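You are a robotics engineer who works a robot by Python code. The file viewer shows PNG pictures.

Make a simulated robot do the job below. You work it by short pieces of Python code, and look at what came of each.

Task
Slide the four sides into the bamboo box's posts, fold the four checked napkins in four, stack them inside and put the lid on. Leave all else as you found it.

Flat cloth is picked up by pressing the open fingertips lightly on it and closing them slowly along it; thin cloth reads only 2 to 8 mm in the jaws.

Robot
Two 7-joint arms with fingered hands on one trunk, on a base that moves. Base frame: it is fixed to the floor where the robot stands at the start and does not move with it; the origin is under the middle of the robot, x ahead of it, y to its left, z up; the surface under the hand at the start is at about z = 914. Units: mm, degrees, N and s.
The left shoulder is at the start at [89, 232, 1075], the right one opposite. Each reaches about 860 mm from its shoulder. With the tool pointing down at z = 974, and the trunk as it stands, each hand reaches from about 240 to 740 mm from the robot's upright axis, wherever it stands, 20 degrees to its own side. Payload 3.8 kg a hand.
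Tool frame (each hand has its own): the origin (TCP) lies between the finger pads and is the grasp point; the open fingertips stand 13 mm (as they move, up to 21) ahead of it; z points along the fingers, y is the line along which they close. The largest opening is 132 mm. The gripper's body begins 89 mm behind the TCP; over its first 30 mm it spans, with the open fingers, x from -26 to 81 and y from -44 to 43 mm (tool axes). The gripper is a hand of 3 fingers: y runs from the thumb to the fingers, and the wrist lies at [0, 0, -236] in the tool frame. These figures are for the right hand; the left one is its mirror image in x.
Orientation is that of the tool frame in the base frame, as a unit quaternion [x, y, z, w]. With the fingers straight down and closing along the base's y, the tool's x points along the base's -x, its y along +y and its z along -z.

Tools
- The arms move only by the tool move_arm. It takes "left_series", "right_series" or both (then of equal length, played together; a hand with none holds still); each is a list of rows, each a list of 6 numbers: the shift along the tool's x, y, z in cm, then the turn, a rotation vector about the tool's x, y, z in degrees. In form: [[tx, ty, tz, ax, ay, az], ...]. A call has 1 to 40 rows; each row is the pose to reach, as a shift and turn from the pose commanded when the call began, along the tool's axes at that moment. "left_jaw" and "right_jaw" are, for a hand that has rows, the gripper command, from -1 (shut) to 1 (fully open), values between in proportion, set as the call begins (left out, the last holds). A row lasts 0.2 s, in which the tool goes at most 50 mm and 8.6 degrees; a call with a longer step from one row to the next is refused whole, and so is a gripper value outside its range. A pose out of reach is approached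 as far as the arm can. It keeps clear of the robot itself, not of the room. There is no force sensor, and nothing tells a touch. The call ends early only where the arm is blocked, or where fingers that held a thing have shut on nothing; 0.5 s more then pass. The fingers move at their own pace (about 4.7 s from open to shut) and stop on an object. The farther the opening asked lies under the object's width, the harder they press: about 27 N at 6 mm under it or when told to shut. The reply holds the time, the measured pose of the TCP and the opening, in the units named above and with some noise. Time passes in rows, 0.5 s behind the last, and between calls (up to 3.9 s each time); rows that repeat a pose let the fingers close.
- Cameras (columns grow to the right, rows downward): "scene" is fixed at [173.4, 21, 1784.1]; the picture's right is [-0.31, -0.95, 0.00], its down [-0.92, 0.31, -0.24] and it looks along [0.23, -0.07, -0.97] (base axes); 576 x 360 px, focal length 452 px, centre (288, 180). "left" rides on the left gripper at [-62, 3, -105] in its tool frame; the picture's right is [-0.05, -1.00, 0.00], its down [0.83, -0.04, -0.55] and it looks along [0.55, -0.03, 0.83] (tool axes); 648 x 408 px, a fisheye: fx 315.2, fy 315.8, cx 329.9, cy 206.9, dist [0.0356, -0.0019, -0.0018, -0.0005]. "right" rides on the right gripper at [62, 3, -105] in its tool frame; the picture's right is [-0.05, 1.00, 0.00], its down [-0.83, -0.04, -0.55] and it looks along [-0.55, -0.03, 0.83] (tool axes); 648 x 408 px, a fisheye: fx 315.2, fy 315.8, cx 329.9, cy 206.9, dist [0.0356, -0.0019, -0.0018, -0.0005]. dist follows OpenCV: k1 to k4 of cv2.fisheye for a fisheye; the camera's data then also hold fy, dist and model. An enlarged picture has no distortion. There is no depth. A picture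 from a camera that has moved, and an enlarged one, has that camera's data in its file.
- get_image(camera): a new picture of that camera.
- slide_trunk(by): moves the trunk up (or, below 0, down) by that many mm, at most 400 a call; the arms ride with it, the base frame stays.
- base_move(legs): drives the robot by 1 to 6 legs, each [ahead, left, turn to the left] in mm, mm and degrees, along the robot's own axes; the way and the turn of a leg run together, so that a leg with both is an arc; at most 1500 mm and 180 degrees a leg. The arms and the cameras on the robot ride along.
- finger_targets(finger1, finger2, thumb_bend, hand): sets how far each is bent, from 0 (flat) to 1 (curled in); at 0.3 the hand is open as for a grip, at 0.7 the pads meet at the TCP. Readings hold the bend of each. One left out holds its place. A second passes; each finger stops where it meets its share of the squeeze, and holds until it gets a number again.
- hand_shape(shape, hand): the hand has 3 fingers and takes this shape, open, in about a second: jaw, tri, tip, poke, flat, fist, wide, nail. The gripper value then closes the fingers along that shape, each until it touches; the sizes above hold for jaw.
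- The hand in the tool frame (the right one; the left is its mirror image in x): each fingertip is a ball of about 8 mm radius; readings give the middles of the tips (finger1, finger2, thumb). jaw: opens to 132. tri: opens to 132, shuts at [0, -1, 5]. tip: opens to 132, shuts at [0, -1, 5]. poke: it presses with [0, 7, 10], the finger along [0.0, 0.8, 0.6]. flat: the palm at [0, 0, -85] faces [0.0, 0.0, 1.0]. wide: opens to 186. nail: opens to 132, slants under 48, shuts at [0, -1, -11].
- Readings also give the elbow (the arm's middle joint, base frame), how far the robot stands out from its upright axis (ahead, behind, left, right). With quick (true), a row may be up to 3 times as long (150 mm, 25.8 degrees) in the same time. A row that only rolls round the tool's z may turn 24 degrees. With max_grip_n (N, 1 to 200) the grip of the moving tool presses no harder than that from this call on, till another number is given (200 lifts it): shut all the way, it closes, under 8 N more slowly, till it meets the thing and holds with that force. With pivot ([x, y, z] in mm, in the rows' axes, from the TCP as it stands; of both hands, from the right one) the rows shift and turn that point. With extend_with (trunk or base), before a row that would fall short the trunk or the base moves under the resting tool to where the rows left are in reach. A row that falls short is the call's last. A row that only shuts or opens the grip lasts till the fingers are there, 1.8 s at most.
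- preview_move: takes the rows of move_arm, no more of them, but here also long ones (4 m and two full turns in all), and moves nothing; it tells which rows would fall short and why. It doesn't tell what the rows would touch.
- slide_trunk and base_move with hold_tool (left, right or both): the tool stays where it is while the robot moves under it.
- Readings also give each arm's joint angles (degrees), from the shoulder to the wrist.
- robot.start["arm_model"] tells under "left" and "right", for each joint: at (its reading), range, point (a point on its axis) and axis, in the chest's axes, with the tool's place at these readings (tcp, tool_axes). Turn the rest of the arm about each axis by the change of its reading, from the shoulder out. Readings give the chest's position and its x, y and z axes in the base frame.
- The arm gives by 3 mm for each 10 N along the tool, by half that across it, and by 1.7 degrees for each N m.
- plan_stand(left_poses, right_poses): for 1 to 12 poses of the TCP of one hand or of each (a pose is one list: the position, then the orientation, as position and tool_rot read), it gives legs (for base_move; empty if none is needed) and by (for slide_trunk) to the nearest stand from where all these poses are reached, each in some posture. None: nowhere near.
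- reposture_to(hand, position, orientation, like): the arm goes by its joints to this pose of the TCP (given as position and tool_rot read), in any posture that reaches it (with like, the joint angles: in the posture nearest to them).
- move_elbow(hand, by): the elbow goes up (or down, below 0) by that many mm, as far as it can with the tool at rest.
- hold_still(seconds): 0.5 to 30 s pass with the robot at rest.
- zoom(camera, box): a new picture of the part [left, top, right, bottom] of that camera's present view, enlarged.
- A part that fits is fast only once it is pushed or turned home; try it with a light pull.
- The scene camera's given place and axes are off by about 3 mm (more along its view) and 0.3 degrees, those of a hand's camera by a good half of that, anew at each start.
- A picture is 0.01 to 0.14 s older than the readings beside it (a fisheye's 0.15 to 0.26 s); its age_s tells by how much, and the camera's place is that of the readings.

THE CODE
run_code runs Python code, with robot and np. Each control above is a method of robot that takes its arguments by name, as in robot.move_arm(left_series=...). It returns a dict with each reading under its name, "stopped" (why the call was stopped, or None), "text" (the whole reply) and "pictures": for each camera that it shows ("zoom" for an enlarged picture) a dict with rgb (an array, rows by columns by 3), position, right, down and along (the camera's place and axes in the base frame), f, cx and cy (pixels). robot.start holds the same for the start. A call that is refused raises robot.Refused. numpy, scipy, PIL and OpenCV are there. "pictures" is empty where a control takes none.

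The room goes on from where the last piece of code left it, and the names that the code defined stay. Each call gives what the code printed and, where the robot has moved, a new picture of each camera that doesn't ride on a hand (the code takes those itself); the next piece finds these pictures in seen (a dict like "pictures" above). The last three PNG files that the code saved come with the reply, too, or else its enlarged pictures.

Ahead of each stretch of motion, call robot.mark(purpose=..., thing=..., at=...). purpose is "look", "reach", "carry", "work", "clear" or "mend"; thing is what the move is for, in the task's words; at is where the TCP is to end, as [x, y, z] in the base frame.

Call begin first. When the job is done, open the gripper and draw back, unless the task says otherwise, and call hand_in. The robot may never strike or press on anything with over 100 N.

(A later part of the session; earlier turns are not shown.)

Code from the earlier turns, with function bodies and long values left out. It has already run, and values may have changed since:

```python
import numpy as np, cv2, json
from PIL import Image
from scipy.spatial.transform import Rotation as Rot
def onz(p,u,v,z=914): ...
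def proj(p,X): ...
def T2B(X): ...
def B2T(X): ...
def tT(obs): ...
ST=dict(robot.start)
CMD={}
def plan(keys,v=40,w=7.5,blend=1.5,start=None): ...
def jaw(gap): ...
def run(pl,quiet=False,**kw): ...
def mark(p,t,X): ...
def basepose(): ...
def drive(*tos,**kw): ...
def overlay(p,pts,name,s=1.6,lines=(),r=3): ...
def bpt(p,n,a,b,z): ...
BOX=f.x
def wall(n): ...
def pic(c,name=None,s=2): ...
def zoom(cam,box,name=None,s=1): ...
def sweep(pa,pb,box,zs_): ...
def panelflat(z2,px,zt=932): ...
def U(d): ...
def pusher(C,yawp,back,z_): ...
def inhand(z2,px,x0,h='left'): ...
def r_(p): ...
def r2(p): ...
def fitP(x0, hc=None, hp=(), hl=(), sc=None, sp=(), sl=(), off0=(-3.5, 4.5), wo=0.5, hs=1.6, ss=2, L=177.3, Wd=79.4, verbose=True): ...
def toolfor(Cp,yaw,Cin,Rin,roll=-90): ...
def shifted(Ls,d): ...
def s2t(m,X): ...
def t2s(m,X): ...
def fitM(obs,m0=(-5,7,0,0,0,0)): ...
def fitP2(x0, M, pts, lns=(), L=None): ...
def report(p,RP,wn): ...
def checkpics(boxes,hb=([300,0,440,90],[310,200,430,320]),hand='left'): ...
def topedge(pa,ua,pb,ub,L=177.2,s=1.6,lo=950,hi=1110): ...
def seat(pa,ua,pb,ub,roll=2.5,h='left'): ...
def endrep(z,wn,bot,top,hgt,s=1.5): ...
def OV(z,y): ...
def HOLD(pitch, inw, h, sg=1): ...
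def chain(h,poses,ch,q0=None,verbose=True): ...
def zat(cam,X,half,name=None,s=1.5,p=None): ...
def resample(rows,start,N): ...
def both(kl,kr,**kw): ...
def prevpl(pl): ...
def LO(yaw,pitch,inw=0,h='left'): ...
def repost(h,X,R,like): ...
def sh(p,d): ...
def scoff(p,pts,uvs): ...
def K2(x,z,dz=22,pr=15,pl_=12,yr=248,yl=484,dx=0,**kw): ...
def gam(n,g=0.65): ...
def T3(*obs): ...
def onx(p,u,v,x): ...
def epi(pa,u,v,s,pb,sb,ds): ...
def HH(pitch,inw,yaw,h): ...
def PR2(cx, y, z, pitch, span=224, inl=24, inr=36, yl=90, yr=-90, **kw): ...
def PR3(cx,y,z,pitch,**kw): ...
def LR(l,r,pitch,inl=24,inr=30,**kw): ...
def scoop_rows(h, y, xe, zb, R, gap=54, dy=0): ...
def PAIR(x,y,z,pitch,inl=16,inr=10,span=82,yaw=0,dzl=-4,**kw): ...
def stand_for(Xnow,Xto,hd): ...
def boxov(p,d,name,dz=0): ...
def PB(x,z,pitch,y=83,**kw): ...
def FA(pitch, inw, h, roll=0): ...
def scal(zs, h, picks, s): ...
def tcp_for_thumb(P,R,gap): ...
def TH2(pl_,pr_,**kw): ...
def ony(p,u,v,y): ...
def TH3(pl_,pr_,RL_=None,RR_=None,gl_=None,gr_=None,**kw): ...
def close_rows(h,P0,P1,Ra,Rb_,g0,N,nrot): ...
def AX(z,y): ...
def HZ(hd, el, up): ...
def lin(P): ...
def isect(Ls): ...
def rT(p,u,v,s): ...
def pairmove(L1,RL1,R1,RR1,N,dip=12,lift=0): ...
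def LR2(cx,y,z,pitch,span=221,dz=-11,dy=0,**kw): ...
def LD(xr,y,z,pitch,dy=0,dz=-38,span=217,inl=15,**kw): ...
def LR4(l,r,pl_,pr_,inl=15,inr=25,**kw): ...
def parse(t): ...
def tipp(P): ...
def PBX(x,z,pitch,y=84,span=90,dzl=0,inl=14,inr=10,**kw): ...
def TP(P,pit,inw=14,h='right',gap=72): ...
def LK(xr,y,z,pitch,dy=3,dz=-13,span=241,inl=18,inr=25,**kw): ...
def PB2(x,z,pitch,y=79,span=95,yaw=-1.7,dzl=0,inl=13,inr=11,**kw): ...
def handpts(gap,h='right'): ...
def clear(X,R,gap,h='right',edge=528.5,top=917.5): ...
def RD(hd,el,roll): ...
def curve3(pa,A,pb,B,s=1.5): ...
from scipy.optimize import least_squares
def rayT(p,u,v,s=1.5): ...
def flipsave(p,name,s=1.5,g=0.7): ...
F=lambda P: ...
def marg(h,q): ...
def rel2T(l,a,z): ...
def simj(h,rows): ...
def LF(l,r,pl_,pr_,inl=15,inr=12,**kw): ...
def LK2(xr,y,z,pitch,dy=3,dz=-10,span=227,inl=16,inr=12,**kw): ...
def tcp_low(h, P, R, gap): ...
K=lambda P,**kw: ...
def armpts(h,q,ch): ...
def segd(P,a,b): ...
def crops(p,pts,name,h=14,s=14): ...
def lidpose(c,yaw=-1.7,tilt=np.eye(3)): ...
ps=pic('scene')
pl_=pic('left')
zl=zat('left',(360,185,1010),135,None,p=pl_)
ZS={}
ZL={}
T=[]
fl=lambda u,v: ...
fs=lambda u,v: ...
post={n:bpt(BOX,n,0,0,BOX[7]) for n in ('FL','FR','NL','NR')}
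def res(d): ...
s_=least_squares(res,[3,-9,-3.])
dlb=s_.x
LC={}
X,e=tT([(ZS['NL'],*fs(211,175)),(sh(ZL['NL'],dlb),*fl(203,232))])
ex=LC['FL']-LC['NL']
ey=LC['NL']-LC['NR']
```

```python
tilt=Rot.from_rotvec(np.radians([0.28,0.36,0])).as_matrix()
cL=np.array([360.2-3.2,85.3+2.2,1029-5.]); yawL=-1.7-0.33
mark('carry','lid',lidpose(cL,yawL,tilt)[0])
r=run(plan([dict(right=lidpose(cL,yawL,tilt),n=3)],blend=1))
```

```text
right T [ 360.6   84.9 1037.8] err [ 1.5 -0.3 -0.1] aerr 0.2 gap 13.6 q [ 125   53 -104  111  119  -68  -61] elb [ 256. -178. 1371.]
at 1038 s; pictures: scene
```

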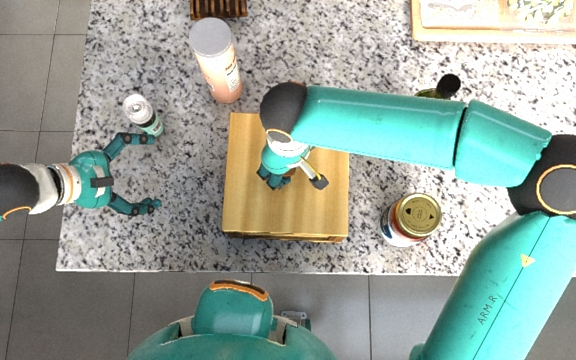

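```python
def lidlook(zz):
    ps=pic('scene'); pl_=pic('left'); ZS={}; ZL={}; T=[]; U=[]
    for n in ('FL','NL','NR'):
        P=bpt(BOX,n,0,0,zz); u,v=proj(ps,T2B(P)); ZS[n]=zoom('scene',[u-16,v-10,u+16,v+10]); T.append(overlay(ZS[n],[P],None,1.0)[:,108:468])
        ZL[n]=sh(zat('left',P-dlb,26,None,p=pl_),dlb); U.append(np.array(Image.fromarray(np.ascontiguousarray(overlay(ZL[n],[P],None,1.0)[::-1,::-1])).resize((486,486),Image.LANCZOS)))
    Image.fromarray(np.hstack(T)).save('s.png'); Image.fromarray(np.hstack(U)).save('l.png'); gam('l.png',0.7)
    return ZS,ZL
ZS,ZL=lidlook(1016.6)
```

```text
at 1038 s; pictures: s.png, l.png
```

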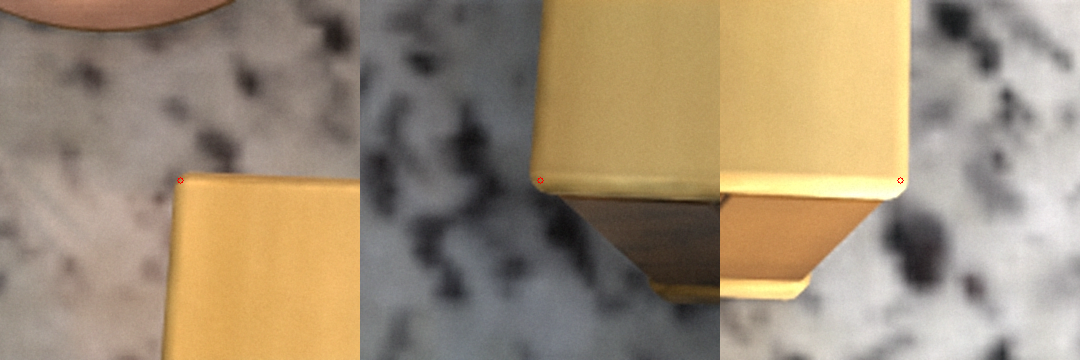

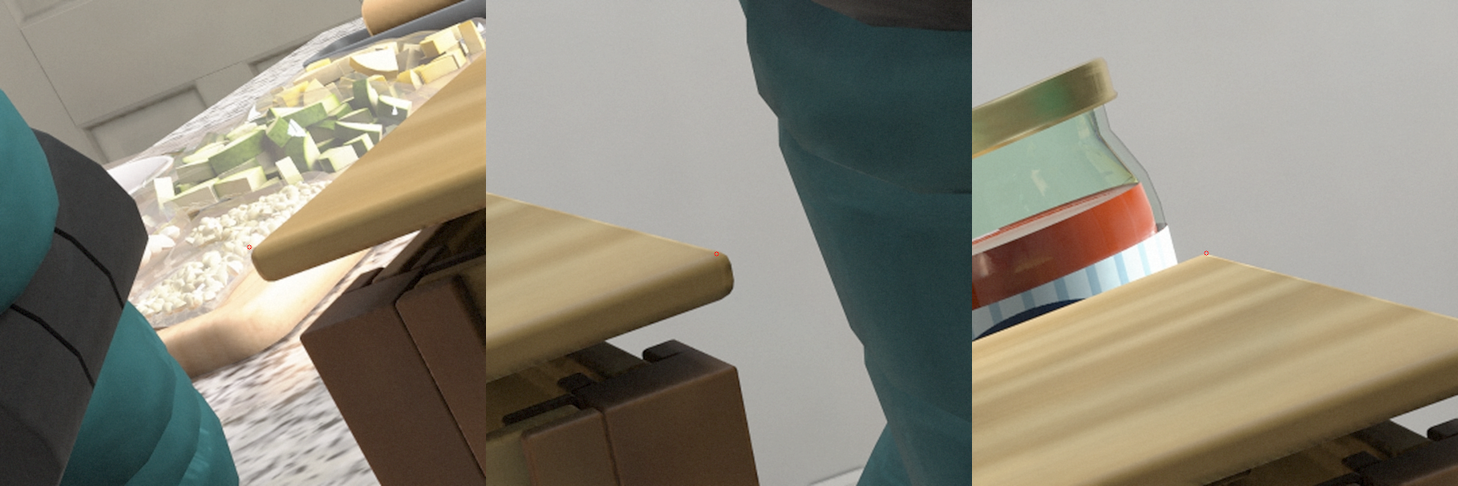

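```python
cS=cL+np.array([-0.3,0,-14.0])
mark('work','lid',lidpose(cS,yawL,tilt)[0])
r=run(plan([dict(right=lidpose(cS,yawL,tilt),v=2.5),dict(right=lidpose(cS,yawL,tilt),n=1)],blend=1)); print(ST['right_fingertips'])
```

```text
right T [ 360.    85.1 1028.8] err [ 1.2 -0.   4.9] aerr 0.1 gap 14.4 q [ 124   52 -106  111  118  -67  -61] elb [ 257. -175. 1370.]
[[11.6, 12.7, 4.8], [-12.3, 12.8, 4.5], [0.0, -13.7, 2.0]]
at 1040 s; pictures: scene
```

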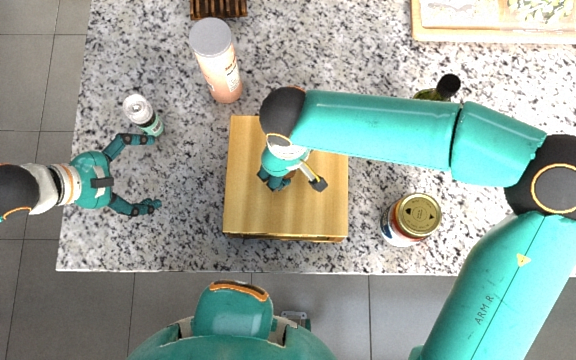

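```python
ZS,ZL=lidlook(1006.5); pl_=pic('left'); zl=zat('left',(360,185,1000),135,None,p=pl_); flipsave(zl,'l2.png',1.6,0.7)
```

```text
at 1040 s; pictures: s.png, l.png, l2.png
```

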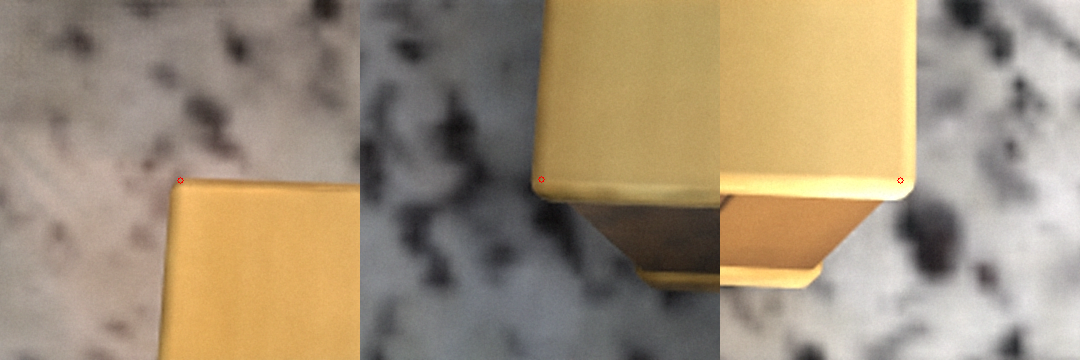

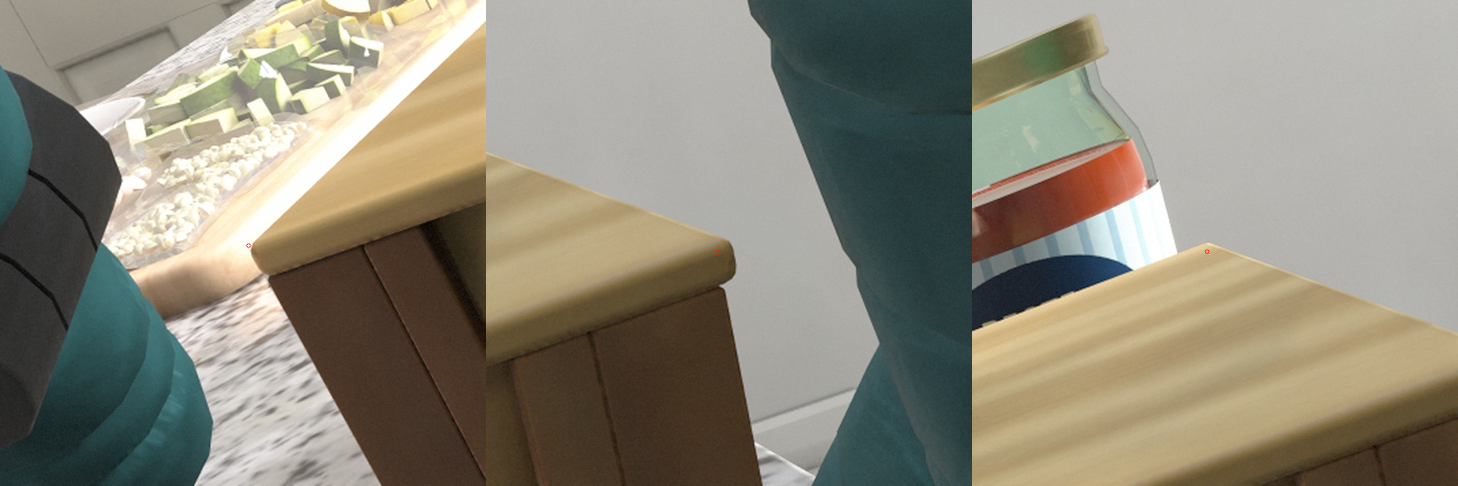

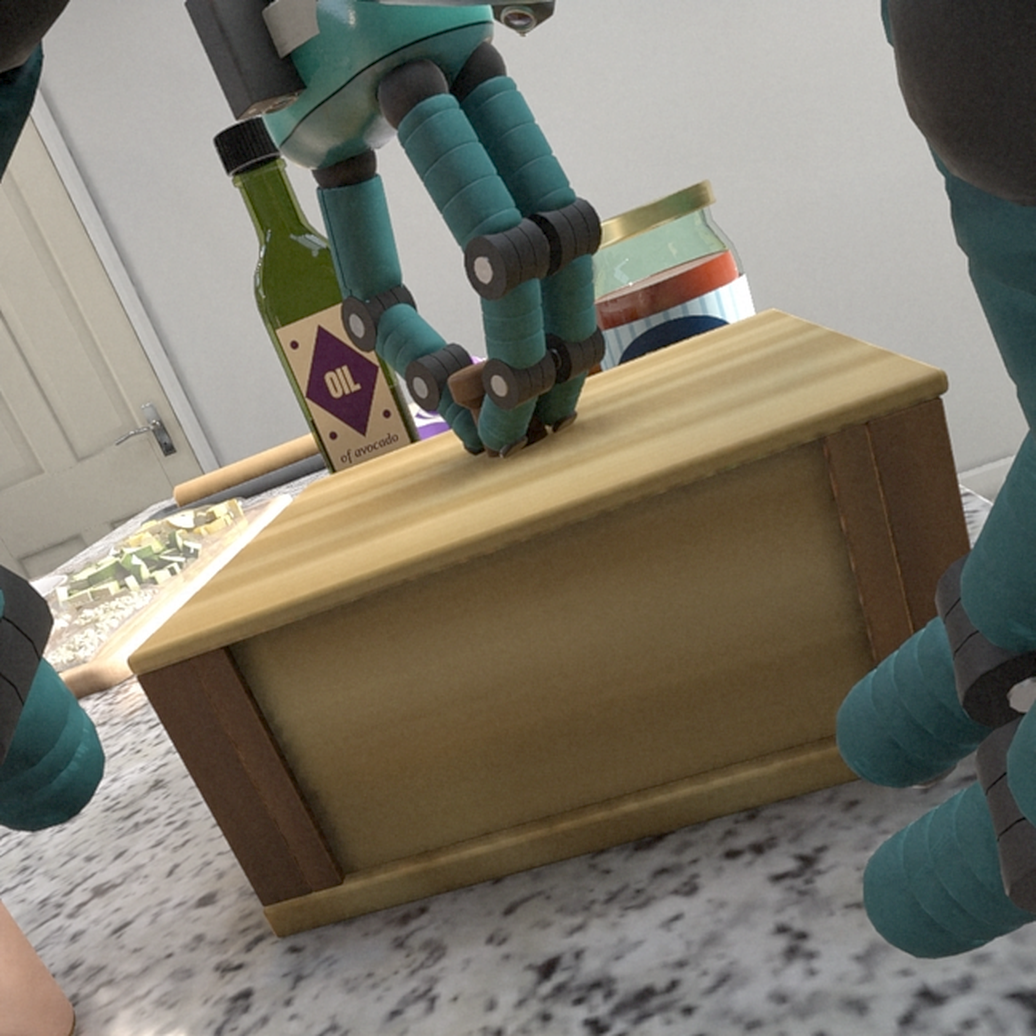

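```python
cP=cS+np.array([0,0,8.0])
mark('work','lid',lidpose(cP,yawL,tilt)[0])
r=run(plan([dict(right=lidpose(cP,yawL,tilt),v=2.5)],blend=1)); print(ST['right_fingertips'])
```

```text
right T [ 360.1   84.7 1031.6] err [ 1.2 -0.5 -0.3] aerr 0.0 gap 14.4 q [ 124   52 -105  111  118  -67  -61] elb [ 257. -176. 1370.]
[[11.6, 12.7, 4.8], [-12.3, 12.8, 4.5], [0.0, -13.7, 2.0]]
at 1041 s; pictures: scene
```

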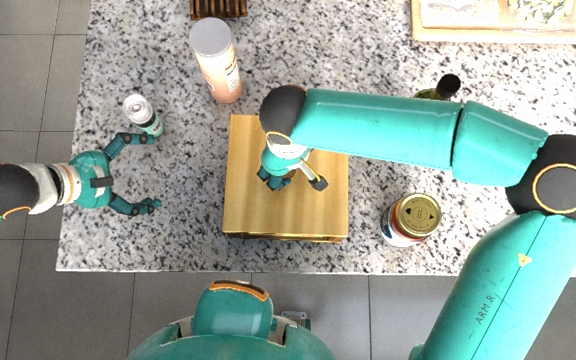

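```python
ZS,ZL=lidlook(1007.2)
```

```text
at 1041 s; pictures: s.png, l.png
```

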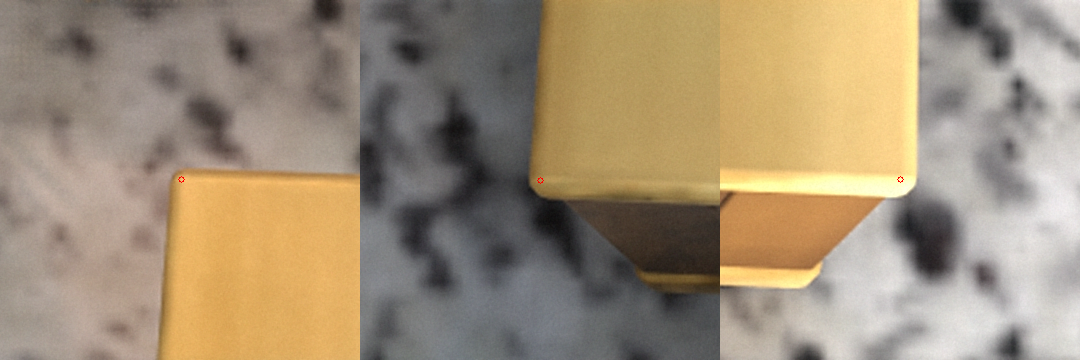

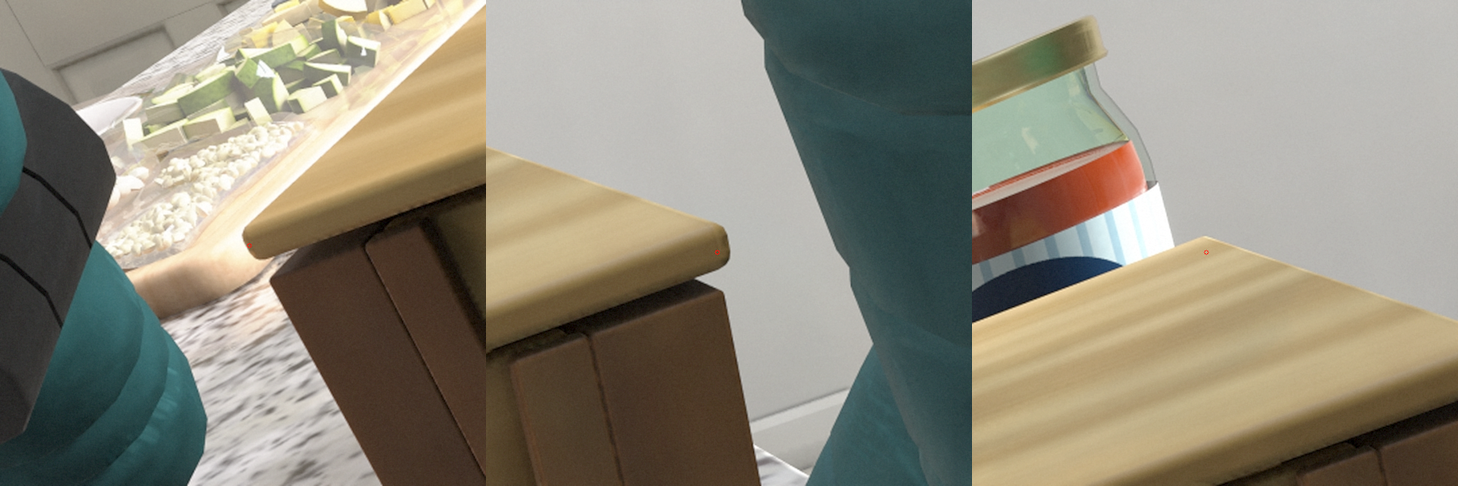

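```python
cS2=cS+np.array([0.4,0.4,-4.5]); cC=cS2+np.array([0,0,20.0])
mark('work','lid',lidpose(cS2,yawL,tilt)[0])
r=run(plan([dict(right=lidpose(cC,yawL,tilt),v=4),dict(right=lidpose(cC,yawL,tilt),n=1),dict(right=lidpose(cS2,yawL,tilt),v=3),dict(right=lidpose(cS2,yawL,tilt),n=2)],blend=1)); print(ST['right_fingertips'])
```

```text
right T [ 360.1   84.8 1028.4] err [ 0.9 -0.7  9. ] aerr 0.4 gap 14.8 q [ 124   52 -105  111  118  -67  -60] elb [ 259. -177. 1367.]
[[11.6, 12.7, 4.8], [-12.3, 12.8, 4.5], [0.0, -13.7, 2.0]]
at 1044 s; pictures: scene
```

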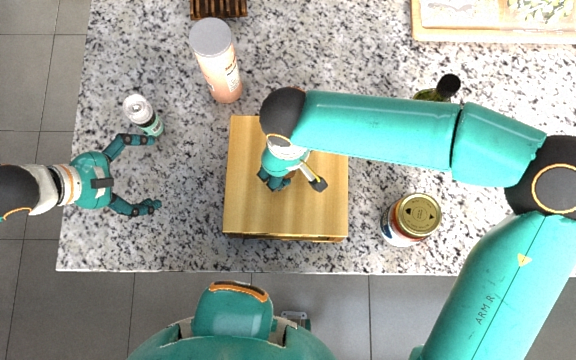

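```python
ZS,ZL=lidlook(1006.5)
```

```text
at 1044 s; pictures: s.png, l.png
```

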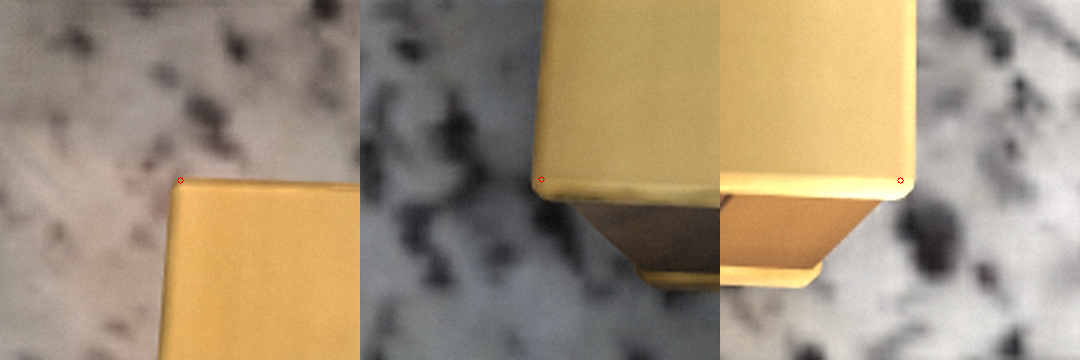

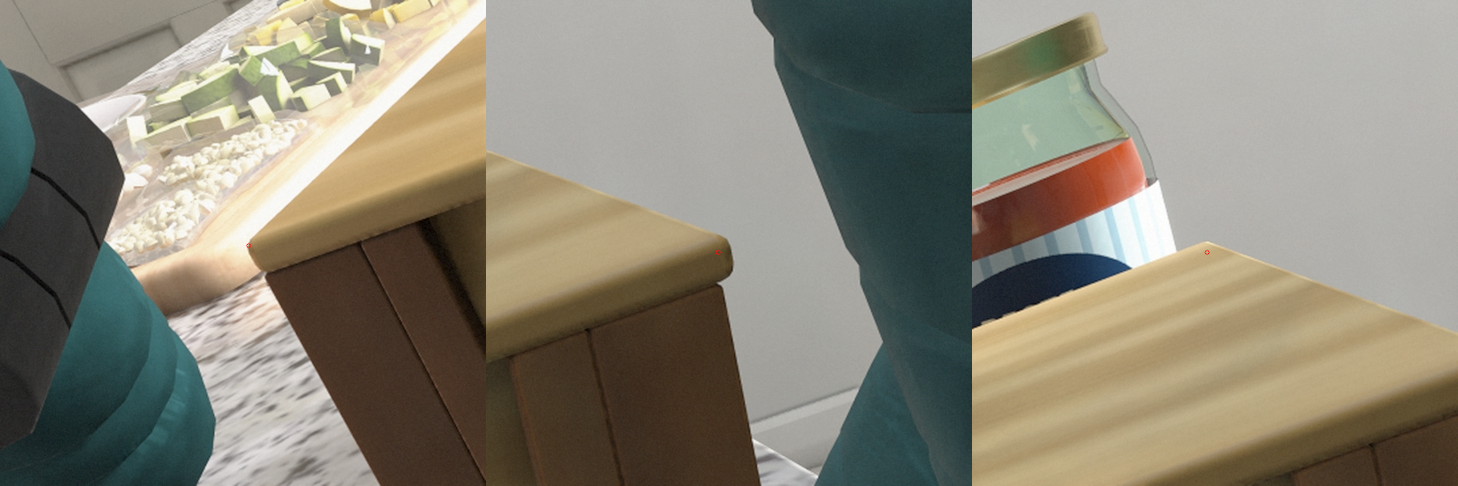

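```python
XN,RN=lidpose(cS2+np.array([0,0,9.6]),yawL,tilt)
mark('clear','lid',XN+[-10,0,85])
r=run(plan([dict(right=(XN,RN),v=6)],blend=0.6),quiet=True)
pl=plan([dict(right=(XN+[0,0,0.5],RN),n=7),dict(right=(XN+[0,0,35],RN),v=14),dict(right=(XN+[-10,0,85],RN),v=24)],blend=1)
r=run(pl,right_jaw=jaw(70))
```

```text
right T [ 350.2   85.1 1113.3] err [ 0.9 -0.4 -0.7] aerr 0.2 gap 70.4 q [ 132   56 -100  108  126  -77  -63] elb [ 231. -185. 1401.]
at 1049 s; pictures: scene
```

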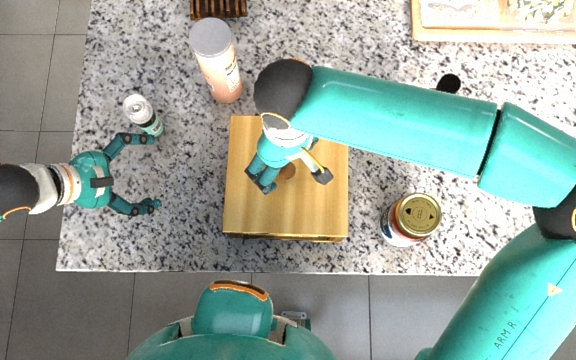

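```python
ZS,ZL=lidlook(1006.5); pr_=pic('right','r.png',1.5)
```

```text
at 1049 s; pictures: s.png, l.png, r.png
```

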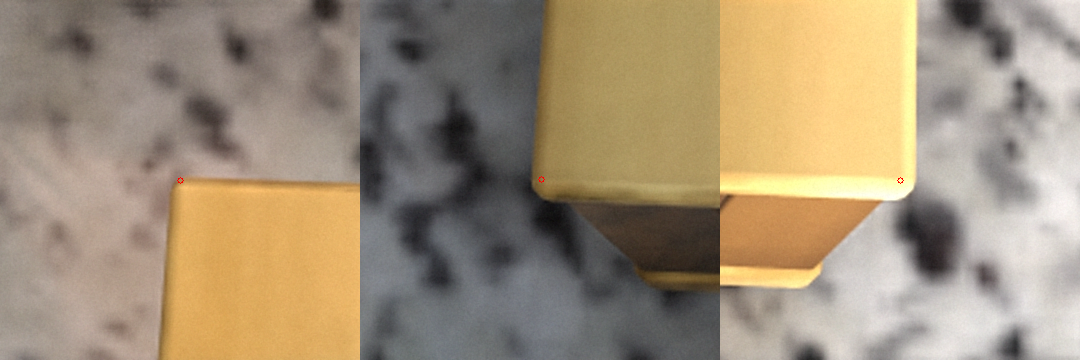

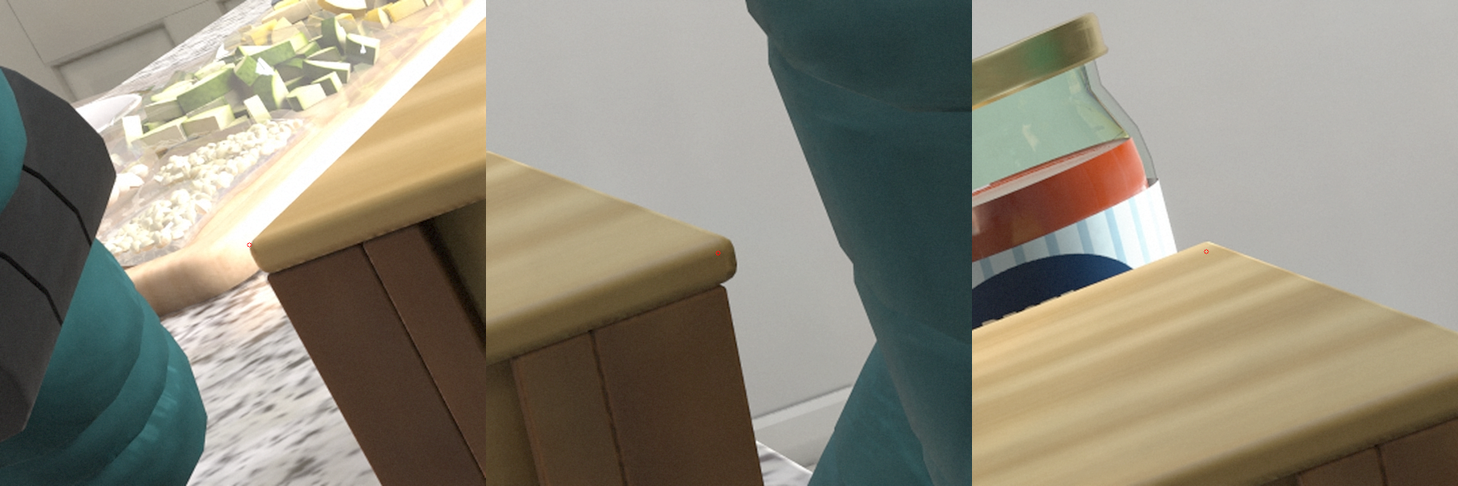

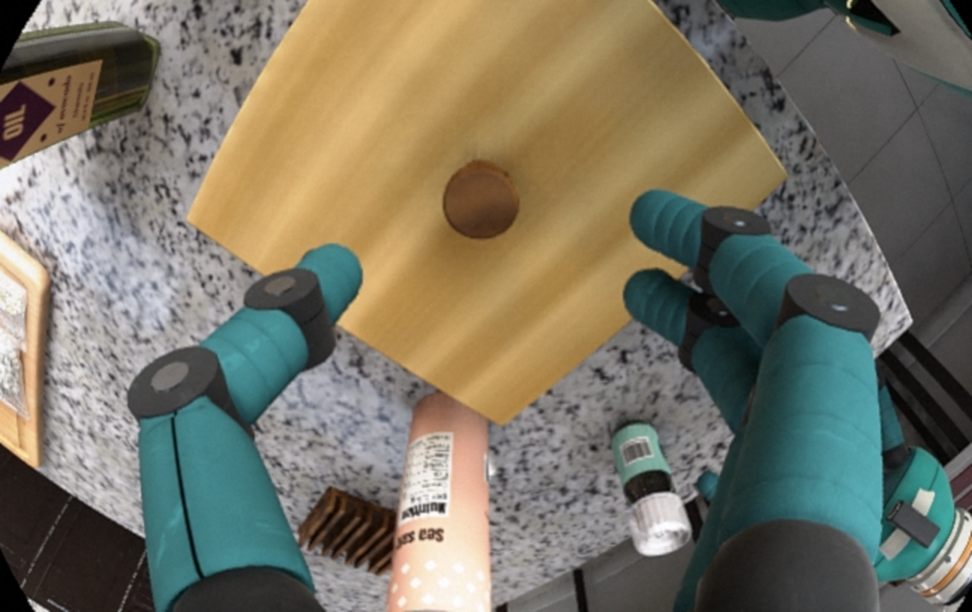

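```python
bx,by,bh=basepose()
mark('clear','bamboo box',CMD['right'][0]+[-260,0,0])
drive((bx-260,by,bh))
ps=pic('scene'); p0=robot.start['pictures']['scene']
Image.fromarray(np.hstack([p0['rgb'],ps['rgb']])).resize((1728,540),Image.LANCZOS).save('cmp.png')
zs=zoom('scene',[195,100,381,255],'s.png',1.7); pr_=pic('right','r.png',1.5)
```

```text
stopped None base [-281.4  167.1    0.1] chest [-228.0, 253.7, 1181.8] out [450.0, 280.0, 600.0, 420.0]
left T [  98.9  330.2 1014.5] err [0. 0. 0.] aerr 0.0 gap 94.0 q [ 100   93  -96  137   93  -34 -123] elb [-140.  690. 1290.]
right T [  93.8   85.7 1112.6] err [0. 0. 0.] aerr 0.0 gap 70.4 q [ 132   56 -100  108  126  -77  -63] elb [ -25. -185. 1400.]
at 1051 s; pictures: scene, cmp.png, s.png, r.png
```

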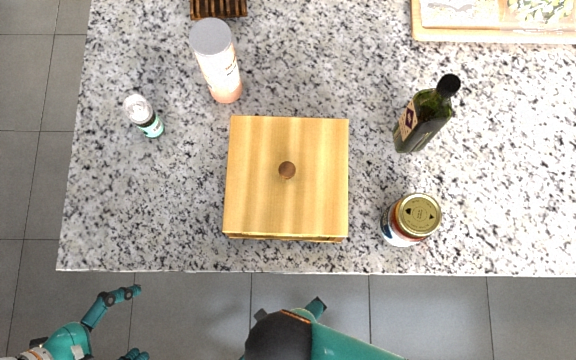

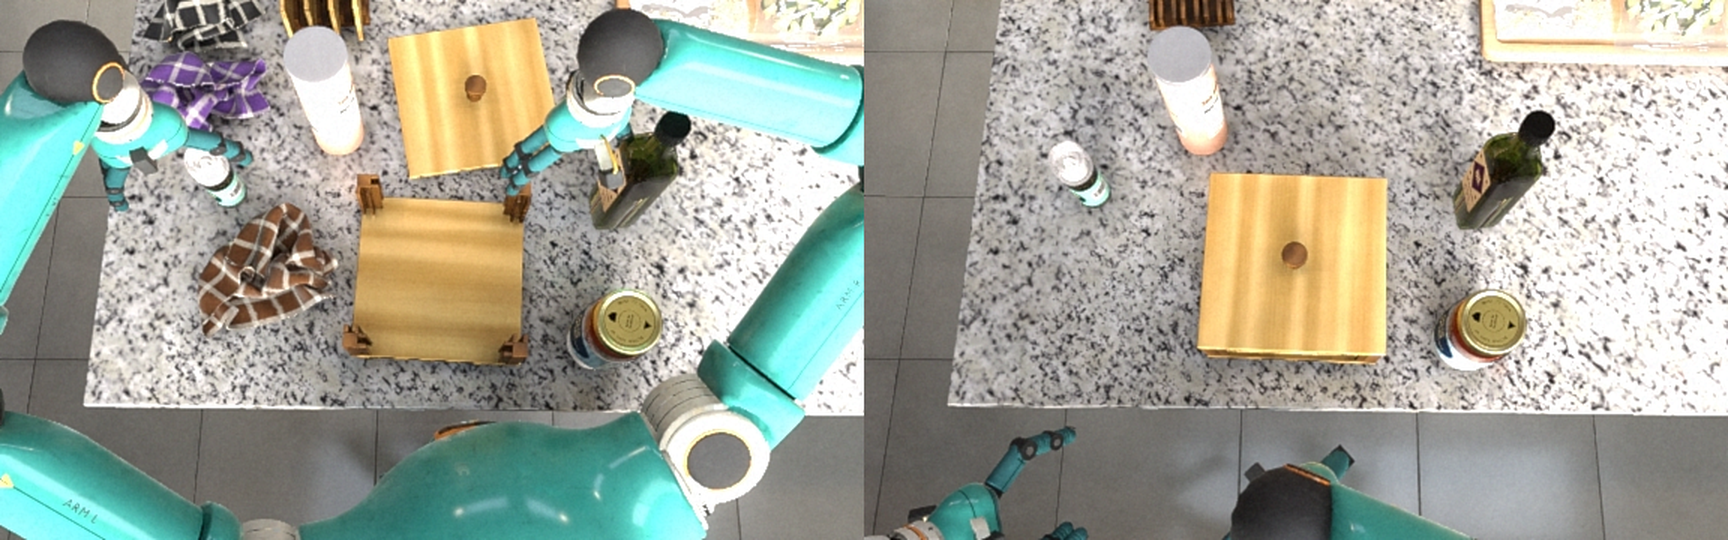

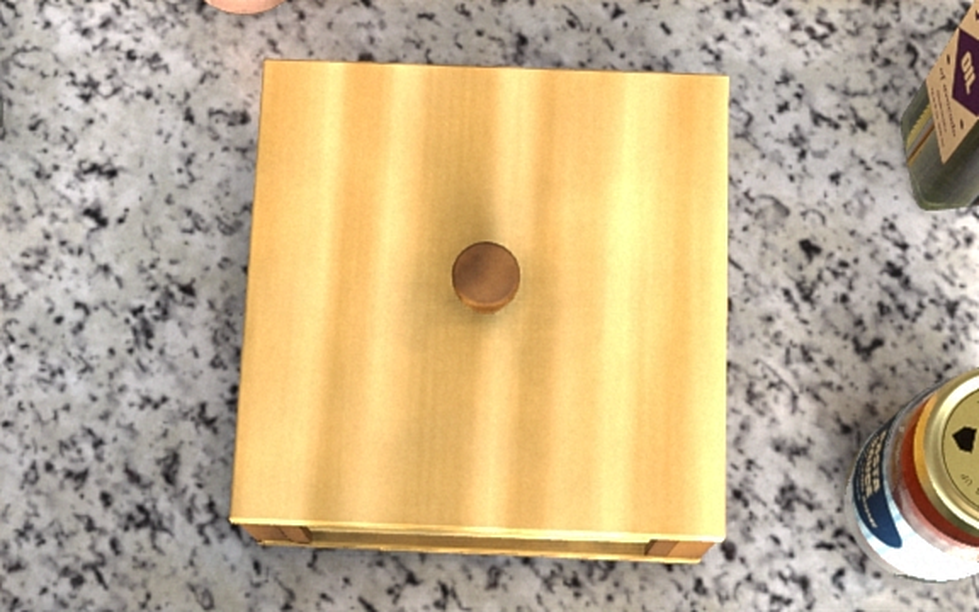

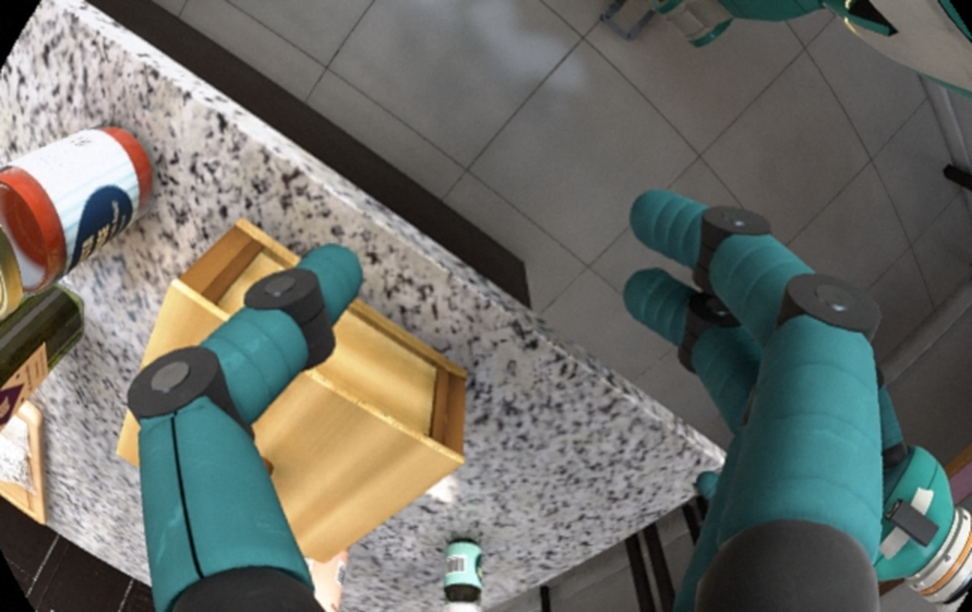

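Request:
hand_in()

```text
Handed in.
```

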